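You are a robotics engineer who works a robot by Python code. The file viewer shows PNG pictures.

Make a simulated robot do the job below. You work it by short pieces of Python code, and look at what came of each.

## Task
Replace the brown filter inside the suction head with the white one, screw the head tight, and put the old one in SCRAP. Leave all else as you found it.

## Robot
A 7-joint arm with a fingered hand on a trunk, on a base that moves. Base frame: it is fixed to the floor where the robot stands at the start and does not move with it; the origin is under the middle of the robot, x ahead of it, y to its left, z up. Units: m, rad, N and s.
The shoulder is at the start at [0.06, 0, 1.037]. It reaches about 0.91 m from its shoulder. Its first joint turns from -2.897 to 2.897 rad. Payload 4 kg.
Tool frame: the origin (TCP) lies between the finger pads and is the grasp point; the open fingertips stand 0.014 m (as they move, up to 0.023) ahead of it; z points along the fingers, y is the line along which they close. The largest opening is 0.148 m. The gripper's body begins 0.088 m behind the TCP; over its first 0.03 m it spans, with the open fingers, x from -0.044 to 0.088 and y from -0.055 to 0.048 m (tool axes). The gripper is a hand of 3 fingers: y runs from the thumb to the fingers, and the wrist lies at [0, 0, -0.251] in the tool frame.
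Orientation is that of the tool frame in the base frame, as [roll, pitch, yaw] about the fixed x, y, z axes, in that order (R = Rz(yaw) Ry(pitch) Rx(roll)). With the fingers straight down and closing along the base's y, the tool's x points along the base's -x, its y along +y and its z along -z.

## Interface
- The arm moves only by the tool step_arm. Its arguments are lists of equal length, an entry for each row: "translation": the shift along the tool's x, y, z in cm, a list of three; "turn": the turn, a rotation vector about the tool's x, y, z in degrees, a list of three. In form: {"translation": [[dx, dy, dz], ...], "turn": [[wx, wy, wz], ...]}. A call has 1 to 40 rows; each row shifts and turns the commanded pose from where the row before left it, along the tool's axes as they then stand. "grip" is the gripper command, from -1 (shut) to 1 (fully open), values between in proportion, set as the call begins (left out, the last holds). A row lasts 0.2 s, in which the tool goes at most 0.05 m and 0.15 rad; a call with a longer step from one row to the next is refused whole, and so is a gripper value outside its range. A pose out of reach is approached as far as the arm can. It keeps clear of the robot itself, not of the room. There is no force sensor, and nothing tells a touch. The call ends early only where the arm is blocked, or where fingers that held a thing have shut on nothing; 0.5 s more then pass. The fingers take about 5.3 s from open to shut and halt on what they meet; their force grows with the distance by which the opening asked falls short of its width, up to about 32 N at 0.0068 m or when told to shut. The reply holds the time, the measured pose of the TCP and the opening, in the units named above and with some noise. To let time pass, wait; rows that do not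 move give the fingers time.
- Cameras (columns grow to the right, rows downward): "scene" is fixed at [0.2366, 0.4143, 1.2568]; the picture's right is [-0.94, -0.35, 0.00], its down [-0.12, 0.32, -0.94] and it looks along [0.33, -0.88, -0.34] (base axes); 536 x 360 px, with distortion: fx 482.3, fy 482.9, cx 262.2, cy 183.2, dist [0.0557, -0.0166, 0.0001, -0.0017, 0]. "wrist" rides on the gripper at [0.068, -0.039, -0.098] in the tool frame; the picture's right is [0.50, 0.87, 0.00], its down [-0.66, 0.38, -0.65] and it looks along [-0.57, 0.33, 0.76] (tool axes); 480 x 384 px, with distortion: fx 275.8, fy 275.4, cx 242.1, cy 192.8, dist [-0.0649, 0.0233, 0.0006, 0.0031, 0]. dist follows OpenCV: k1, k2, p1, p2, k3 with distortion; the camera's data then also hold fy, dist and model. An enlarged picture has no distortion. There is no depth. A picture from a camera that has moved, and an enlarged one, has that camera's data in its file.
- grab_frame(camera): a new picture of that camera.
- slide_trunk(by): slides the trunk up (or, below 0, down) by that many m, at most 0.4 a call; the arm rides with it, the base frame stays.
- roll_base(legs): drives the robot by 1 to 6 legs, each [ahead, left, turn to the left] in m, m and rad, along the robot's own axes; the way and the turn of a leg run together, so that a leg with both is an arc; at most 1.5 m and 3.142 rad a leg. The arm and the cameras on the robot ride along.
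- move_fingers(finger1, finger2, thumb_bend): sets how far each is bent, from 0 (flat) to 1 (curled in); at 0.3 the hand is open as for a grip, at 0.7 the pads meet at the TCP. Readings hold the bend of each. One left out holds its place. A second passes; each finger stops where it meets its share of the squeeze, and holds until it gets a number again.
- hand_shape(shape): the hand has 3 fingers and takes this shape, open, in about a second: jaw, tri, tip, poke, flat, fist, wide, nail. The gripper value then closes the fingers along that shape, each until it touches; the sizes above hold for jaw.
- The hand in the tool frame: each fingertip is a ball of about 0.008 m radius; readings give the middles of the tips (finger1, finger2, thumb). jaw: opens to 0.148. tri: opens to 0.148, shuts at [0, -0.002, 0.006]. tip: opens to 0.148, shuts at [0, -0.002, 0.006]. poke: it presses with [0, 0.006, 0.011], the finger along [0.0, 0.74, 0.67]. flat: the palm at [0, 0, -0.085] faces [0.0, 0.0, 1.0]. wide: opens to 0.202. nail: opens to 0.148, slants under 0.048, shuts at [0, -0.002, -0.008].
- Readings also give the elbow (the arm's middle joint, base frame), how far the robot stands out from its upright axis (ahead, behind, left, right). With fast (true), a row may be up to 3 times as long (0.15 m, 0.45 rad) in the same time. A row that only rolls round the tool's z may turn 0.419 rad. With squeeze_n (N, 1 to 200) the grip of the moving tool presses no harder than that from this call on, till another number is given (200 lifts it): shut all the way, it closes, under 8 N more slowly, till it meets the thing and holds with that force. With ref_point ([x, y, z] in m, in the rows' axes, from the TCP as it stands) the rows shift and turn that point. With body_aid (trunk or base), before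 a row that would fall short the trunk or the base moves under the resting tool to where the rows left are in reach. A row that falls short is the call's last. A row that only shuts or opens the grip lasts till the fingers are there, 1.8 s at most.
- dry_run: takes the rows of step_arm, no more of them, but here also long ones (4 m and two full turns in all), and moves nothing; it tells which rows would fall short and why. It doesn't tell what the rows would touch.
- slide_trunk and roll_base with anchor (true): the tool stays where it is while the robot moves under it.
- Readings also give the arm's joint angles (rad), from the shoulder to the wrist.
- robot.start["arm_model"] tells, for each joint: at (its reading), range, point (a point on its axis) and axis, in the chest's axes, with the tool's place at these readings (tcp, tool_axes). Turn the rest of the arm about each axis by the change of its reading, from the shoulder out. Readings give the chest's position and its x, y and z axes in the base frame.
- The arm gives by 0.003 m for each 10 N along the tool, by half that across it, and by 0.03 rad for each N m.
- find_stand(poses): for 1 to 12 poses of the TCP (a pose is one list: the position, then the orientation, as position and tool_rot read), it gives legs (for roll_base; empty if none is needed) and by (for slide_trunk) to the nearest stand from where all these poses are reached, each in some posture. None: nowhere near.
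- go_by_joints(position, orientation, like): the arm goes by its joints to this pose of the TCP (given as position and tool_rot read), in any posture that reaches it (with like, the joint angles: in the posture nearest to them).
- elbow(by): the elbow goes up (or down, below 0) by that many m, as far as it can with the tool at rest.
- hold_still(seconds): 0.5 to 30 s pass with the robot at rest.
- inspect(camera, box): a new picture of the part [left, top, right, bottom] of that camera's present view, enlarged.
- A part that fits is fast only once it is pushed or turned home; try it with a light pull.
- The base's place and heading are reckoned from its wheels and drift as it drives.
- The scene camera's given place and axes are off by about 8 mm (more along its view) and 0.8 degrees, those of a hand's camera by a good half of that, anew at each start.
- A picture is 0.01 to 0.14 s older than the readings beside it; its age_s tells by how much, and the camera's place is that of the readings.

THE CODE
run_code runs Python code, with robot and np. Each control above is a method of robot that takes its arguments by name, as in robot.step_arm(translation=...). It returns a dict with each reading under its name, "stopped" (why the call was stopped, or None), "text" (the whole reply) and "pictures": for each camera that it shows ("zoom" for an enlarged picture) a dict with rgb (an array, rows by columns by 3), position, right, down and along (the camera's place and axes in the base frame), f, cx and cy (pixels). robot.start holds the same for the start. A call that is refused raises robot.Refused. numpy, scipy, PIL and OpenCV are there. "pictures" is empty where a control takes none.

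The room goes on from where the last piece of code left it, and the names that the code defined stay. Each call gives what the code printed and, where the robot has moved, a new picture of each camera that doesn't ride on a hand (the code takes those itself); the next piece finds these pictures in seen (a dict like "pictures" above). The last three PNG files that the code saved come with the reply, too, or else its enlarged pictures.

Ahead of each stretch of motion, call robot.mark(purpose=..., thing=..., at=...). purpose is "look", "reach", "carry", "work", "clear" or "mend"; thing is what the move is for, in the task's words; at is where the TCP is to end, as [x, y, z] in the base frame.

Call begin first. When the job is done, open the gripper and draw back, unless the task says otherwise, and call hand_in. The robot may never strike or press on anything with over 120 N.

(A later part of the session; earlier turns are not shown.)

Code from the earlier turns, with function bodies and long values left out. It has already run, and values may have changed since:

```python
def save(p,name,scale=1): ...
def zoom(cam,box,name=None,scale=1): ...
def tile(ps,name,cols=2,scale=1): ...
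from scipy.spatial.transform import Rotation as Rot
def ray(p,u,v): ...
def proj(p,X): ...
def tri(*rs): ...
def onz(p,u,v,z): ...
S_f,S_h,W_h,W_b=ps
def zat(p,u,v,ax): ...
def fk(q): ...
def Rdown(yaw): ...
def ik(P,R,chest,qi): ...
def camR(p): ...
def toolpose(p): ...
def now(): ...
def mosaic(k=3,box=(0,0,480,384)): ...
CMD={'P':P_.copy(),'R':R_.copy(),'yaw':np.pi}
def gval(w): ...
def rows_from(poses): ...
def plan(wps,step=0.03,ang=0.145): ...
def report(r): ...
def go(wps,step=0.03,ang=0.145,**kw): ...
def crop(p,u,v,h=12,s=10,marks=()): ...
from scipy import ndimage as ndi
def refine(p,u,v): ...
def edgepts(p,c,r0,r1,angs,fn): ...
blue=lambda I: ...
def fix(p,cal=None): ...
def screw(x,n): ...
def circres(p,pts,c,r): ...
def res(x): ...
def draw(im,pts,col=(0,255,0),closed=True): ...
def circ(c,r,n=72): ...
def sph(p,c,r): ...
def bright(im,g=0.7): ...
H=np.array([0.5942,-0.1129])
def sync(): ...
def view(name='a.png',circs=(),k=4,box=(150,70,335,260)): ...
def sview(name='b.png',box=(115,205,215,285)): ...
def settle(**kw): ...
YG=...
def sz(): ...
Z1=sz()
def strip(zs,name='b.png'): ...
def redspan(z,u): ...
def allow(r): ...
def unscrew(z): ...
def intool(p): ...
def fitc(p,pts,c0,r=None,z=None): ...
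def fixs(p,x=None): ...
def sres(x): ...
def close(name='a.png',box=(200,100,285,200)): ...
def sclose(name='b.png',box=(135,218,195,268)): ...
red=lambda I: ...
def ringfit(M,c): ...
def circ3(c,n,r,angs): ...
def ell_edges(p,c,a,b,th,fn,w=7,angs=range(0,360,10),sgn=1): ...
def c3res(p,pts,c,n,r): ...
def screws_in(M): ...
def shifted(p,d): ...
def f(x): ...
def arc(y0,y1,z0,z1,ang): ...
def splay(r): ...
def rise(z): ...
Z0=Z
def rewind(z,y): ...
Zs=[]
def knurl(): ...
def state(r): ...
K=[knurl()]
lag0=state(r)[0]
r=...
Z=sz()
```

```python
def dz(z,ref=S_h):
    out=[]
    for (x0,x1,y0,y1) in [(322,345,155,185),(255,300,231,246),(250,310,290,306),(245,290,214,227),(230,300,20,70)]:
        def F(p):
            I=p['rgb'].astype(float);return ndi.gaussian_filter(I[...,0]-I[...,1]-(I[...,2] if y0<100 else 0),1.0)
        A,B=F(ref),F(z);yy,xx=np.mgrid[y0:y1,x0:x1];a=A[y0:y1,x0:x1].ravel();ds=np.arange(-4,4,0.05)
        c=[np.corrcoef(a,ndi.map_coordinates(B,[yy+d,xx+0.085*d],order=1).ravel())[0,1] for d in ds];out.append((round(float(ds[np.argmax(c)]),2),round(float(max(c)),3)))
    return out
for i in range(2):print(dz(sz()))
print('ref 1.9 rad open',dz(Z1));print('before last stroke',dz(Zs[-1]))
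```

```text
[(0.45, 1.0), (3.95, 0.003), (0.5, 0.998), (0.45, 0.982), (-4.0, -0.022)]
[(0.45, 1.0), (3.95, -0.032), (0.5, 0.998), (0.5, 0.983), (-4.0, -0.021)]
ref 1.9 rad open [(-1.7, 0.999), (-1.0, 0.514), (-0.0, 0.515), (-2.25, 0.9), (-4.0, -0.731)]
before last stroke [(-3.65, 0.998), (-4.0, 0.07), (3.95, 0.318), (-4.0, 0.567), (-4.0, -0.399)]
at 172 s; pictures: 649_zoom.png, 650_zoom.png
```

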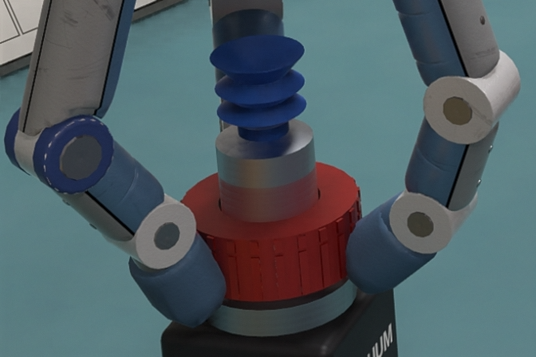

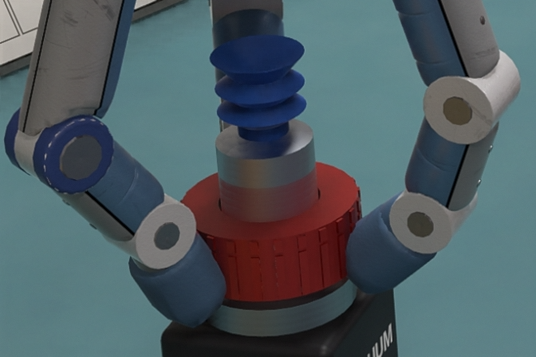

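```python
robot.mark(purpose='clear',thing='suction head',at=[0.55,-0.13,1.07])
r=settle(grip=gval(0.075))
Z=sz();print(dz(Z));MR=view();strip([S_h,Z])
```

```text
t 173.7 stop None P [ 0.5933 -0.1127  0.9312] err mm [-0.9  0.2 -1.6] rot [ 0.0036  0.0004 -0.0108] gap 0.0751 bend [0.5, 0.5, 0.5] q [0.318, 0.387, 0.075, 1.785, -0.031, 0.974, 1.772]
   tips [[0.0386, 0.0218, 0.0058], [-0.0398, 0.0236, 0.0058], [-0.0001, -0.046, 0.0064]]
[(0.1, 1.0), (2.45, 0.557), (0.15, 0.998), (0.2, 0.978), (-1.0, 0.106)]
at 174 s; pictures: scene, a.png, b.png
```

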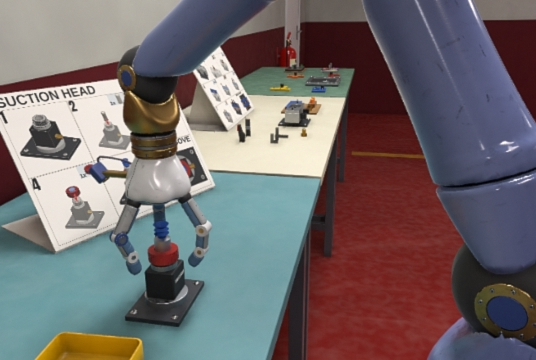

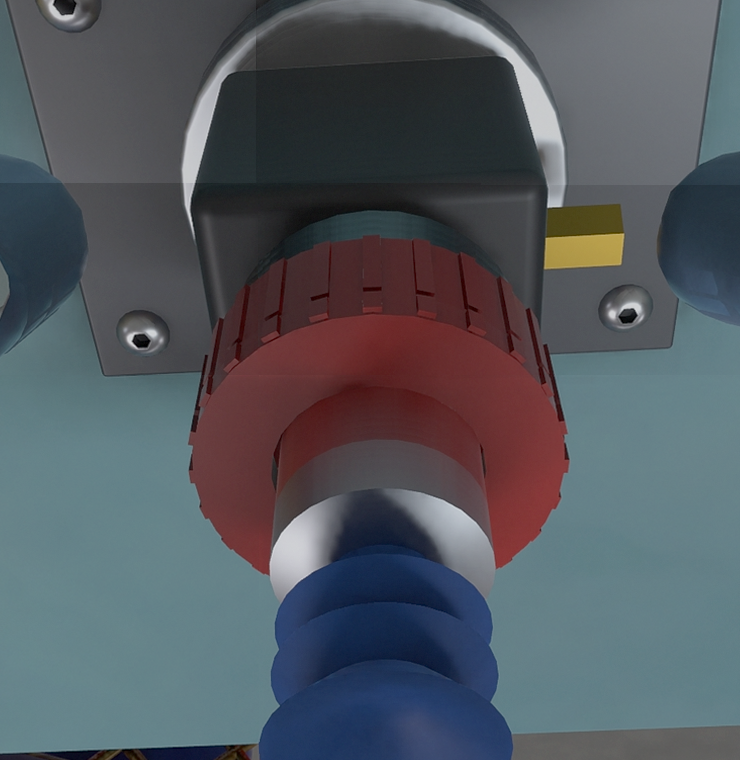

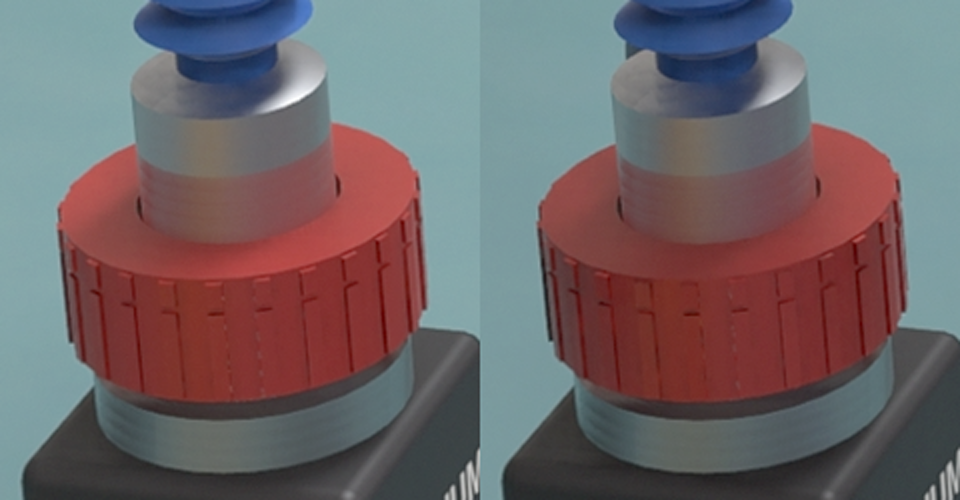

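```python
robot.mark(purpose='work',thing='red ring nut of the suction head (screw tight)',at=[*H,0.932])
r=settle(grip=-1)
if r['finger_gap']>0.038: r=settle(grip=-1)
K=[knurl()];print(state(r))
r=go([([*H,0.9328],CMD['yaw']-0.5)],ang=0.125);K.append(knurl());print(state(r),dz(sz()))
tile([{'rgb':bright(k['rgb'])} for k in K],'c.png',2);MR=view();Z2_=sz();strip([S_h,Z,Z2_])
```

```text
t 176.2 stop None P [ 0.5943 -0.111   0.9309] err mm [ 0.1  1.9 -1.9] rot [ 0.0018  0.0006 -0.0115] gap 0.0355 bend [0.61, 0.61, 0.61] q [0.318, 0.387, 0.075, 1.787, -0.031, 0.97, 1.772]
   tips [[0.0218, 0.0131, 0.005], [-0.0222, 0.0127, 0.0046], [0.0, -0.0243, 0.0052]]
(np.float64(-0.011510480772853007), np.float64(0.0018974002290128654), array([1. , 0.2, 0. ]))
t 177.5 stop None P [ 0.5933 -0.1087  0.9303] err mm [-0.9  4.2 -2.5] rot [ 0.0046 -0.0014  0.0144] gap 0.0354 bend [0.6, 0.64, 0.61] q [0.232, 0.38, -0.024, 1.796, 0.016, 0.963, 2.211]
   tips [[0.0267, 0.0066, 0.0043], [-0.0151, 0.0153, 0.0043], [-0.0001, -0.0223, 0.0047]]
(np.float64(0.014403749975229845), np.float64(0.004333088962856908), array([-16.1, -15.4,  -0.3])) [(0.35, 0.993), (0.65, 0.744), (0.75, 0.969), (0.45, 0.973), (-4.0, -0.56)]
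at 177 s; pictures: scene, c.png, a.png, b.png
```

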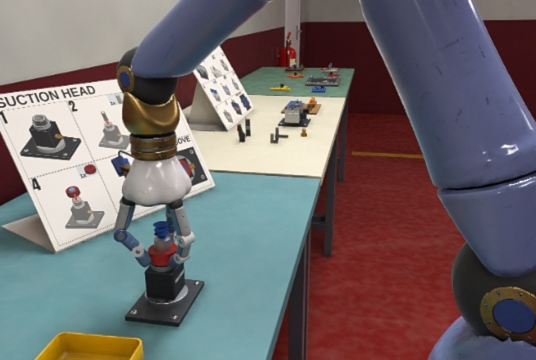

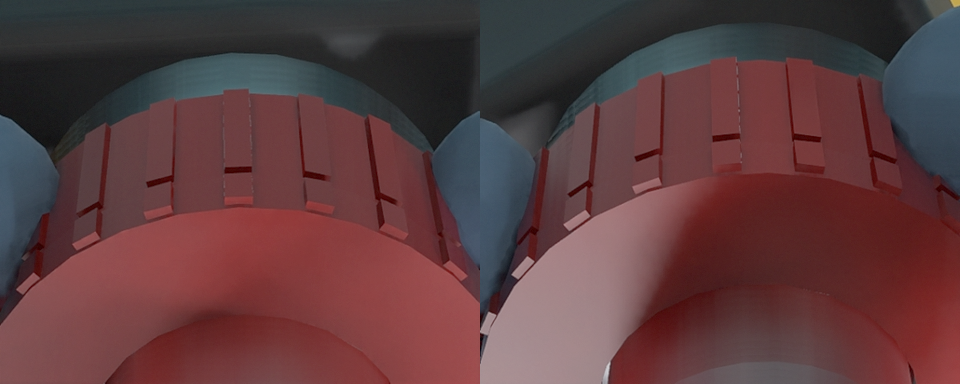

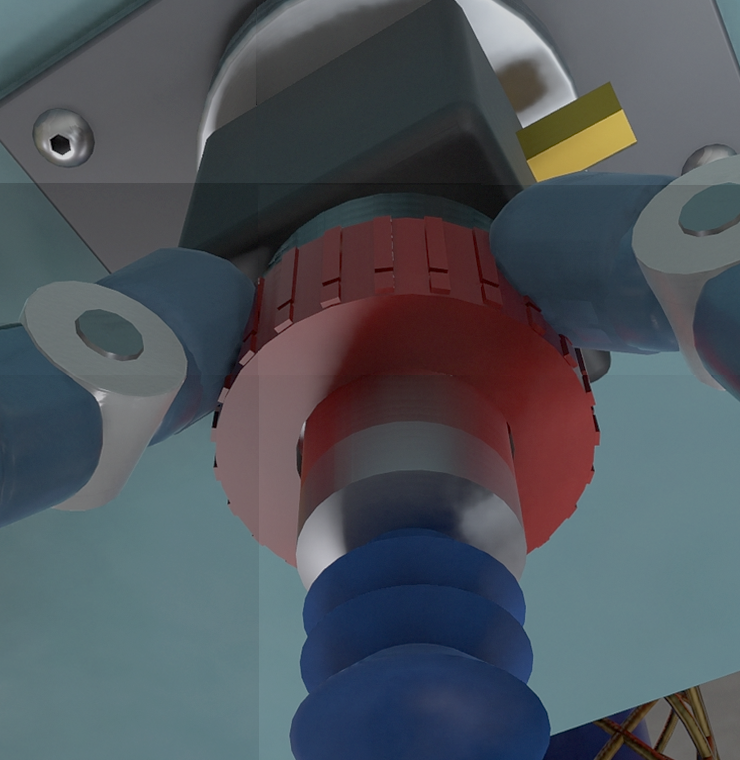

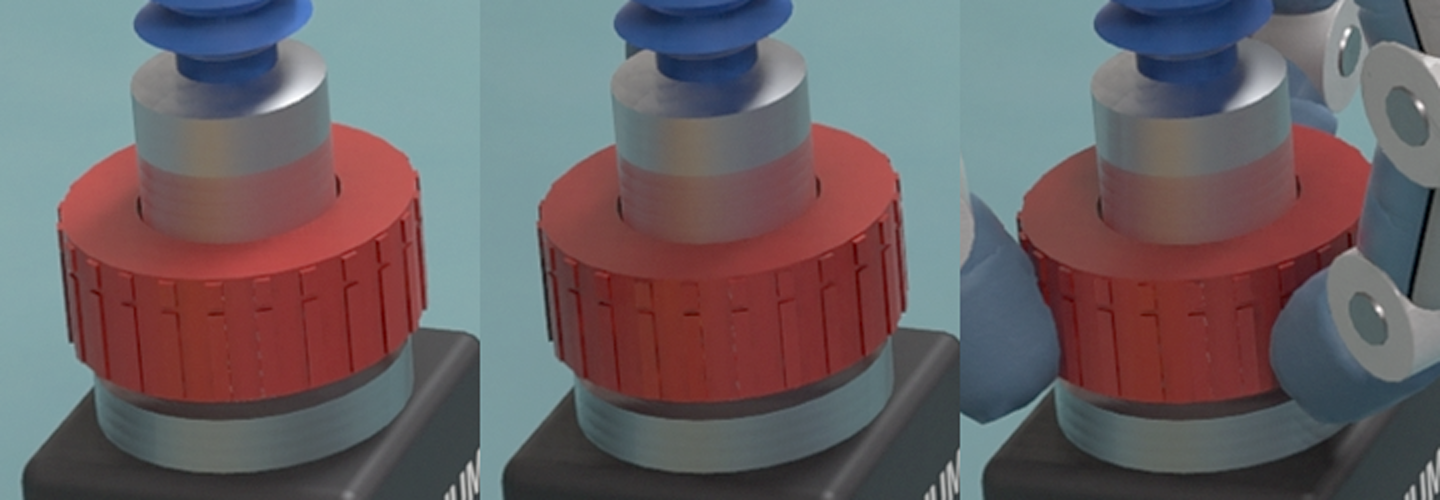

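```python
robot.mark(purpose='clear',thing='suction head',at=[0.52,-0.14,1.09])
r=go([([*H,0.9328],None)]*5+[([*H,1.01],None,0.016),([0.52,-0.14,1.09],None)],grip=1)
Z=sz();print(dz(Z));strip([S_h,Z])
A=zoom('scene',[20,200,260,360],'a.png',2)
print(r['finger_gap'])
```

```text
t 182.7 stop None P [ 0.5181 -0.1386  1.087 ] err mm [-1.9  1.4 -3. ] rot [ 0.0016 -0.004  -0.0099] gap 0.1471 bend [0.3, 0.3, 0.31] q [0.288, 0.068, -0.094, 1.716, 0.01, 1.358, 2.117]
   tips [[0.0709, 0.0414, 0.0061], [-0.0707, 0.0412, 0.0058], [-0.0004, -0.0822, 0.0053]]
[(0.05, 1.0), (0.25, 0.969), (0.05, 0.998), (0.15, 0.998), (-0.5, 0.998)]
0.1471
at 183 s; pictures: scene, b.png, a.png
```

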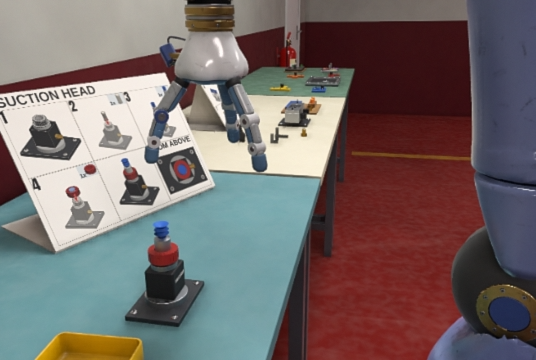

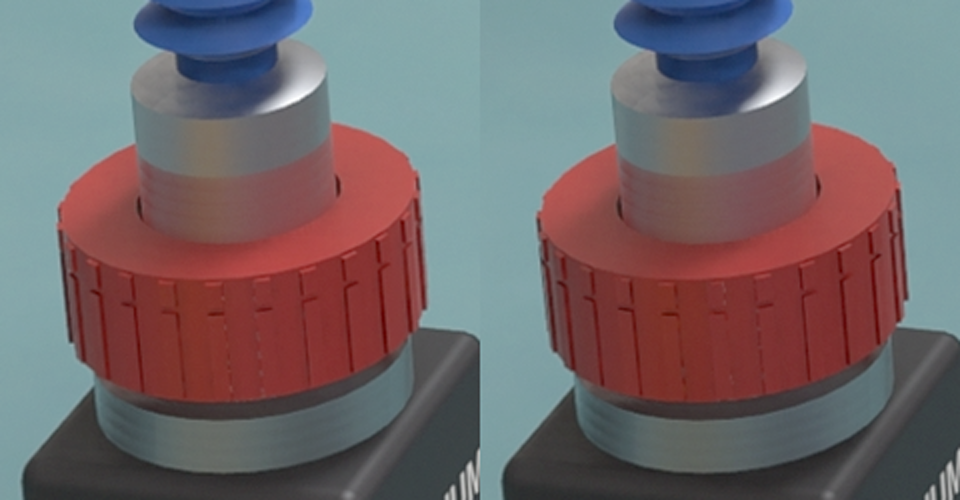

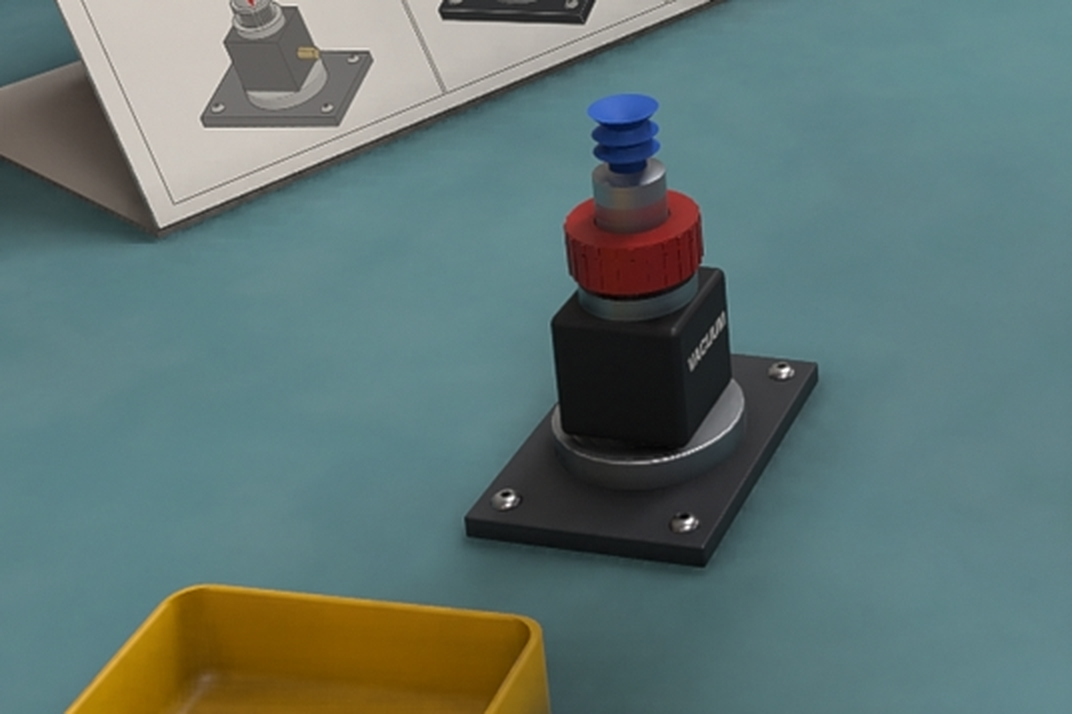

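Request:
hand_in()

```text
Handed in.
```

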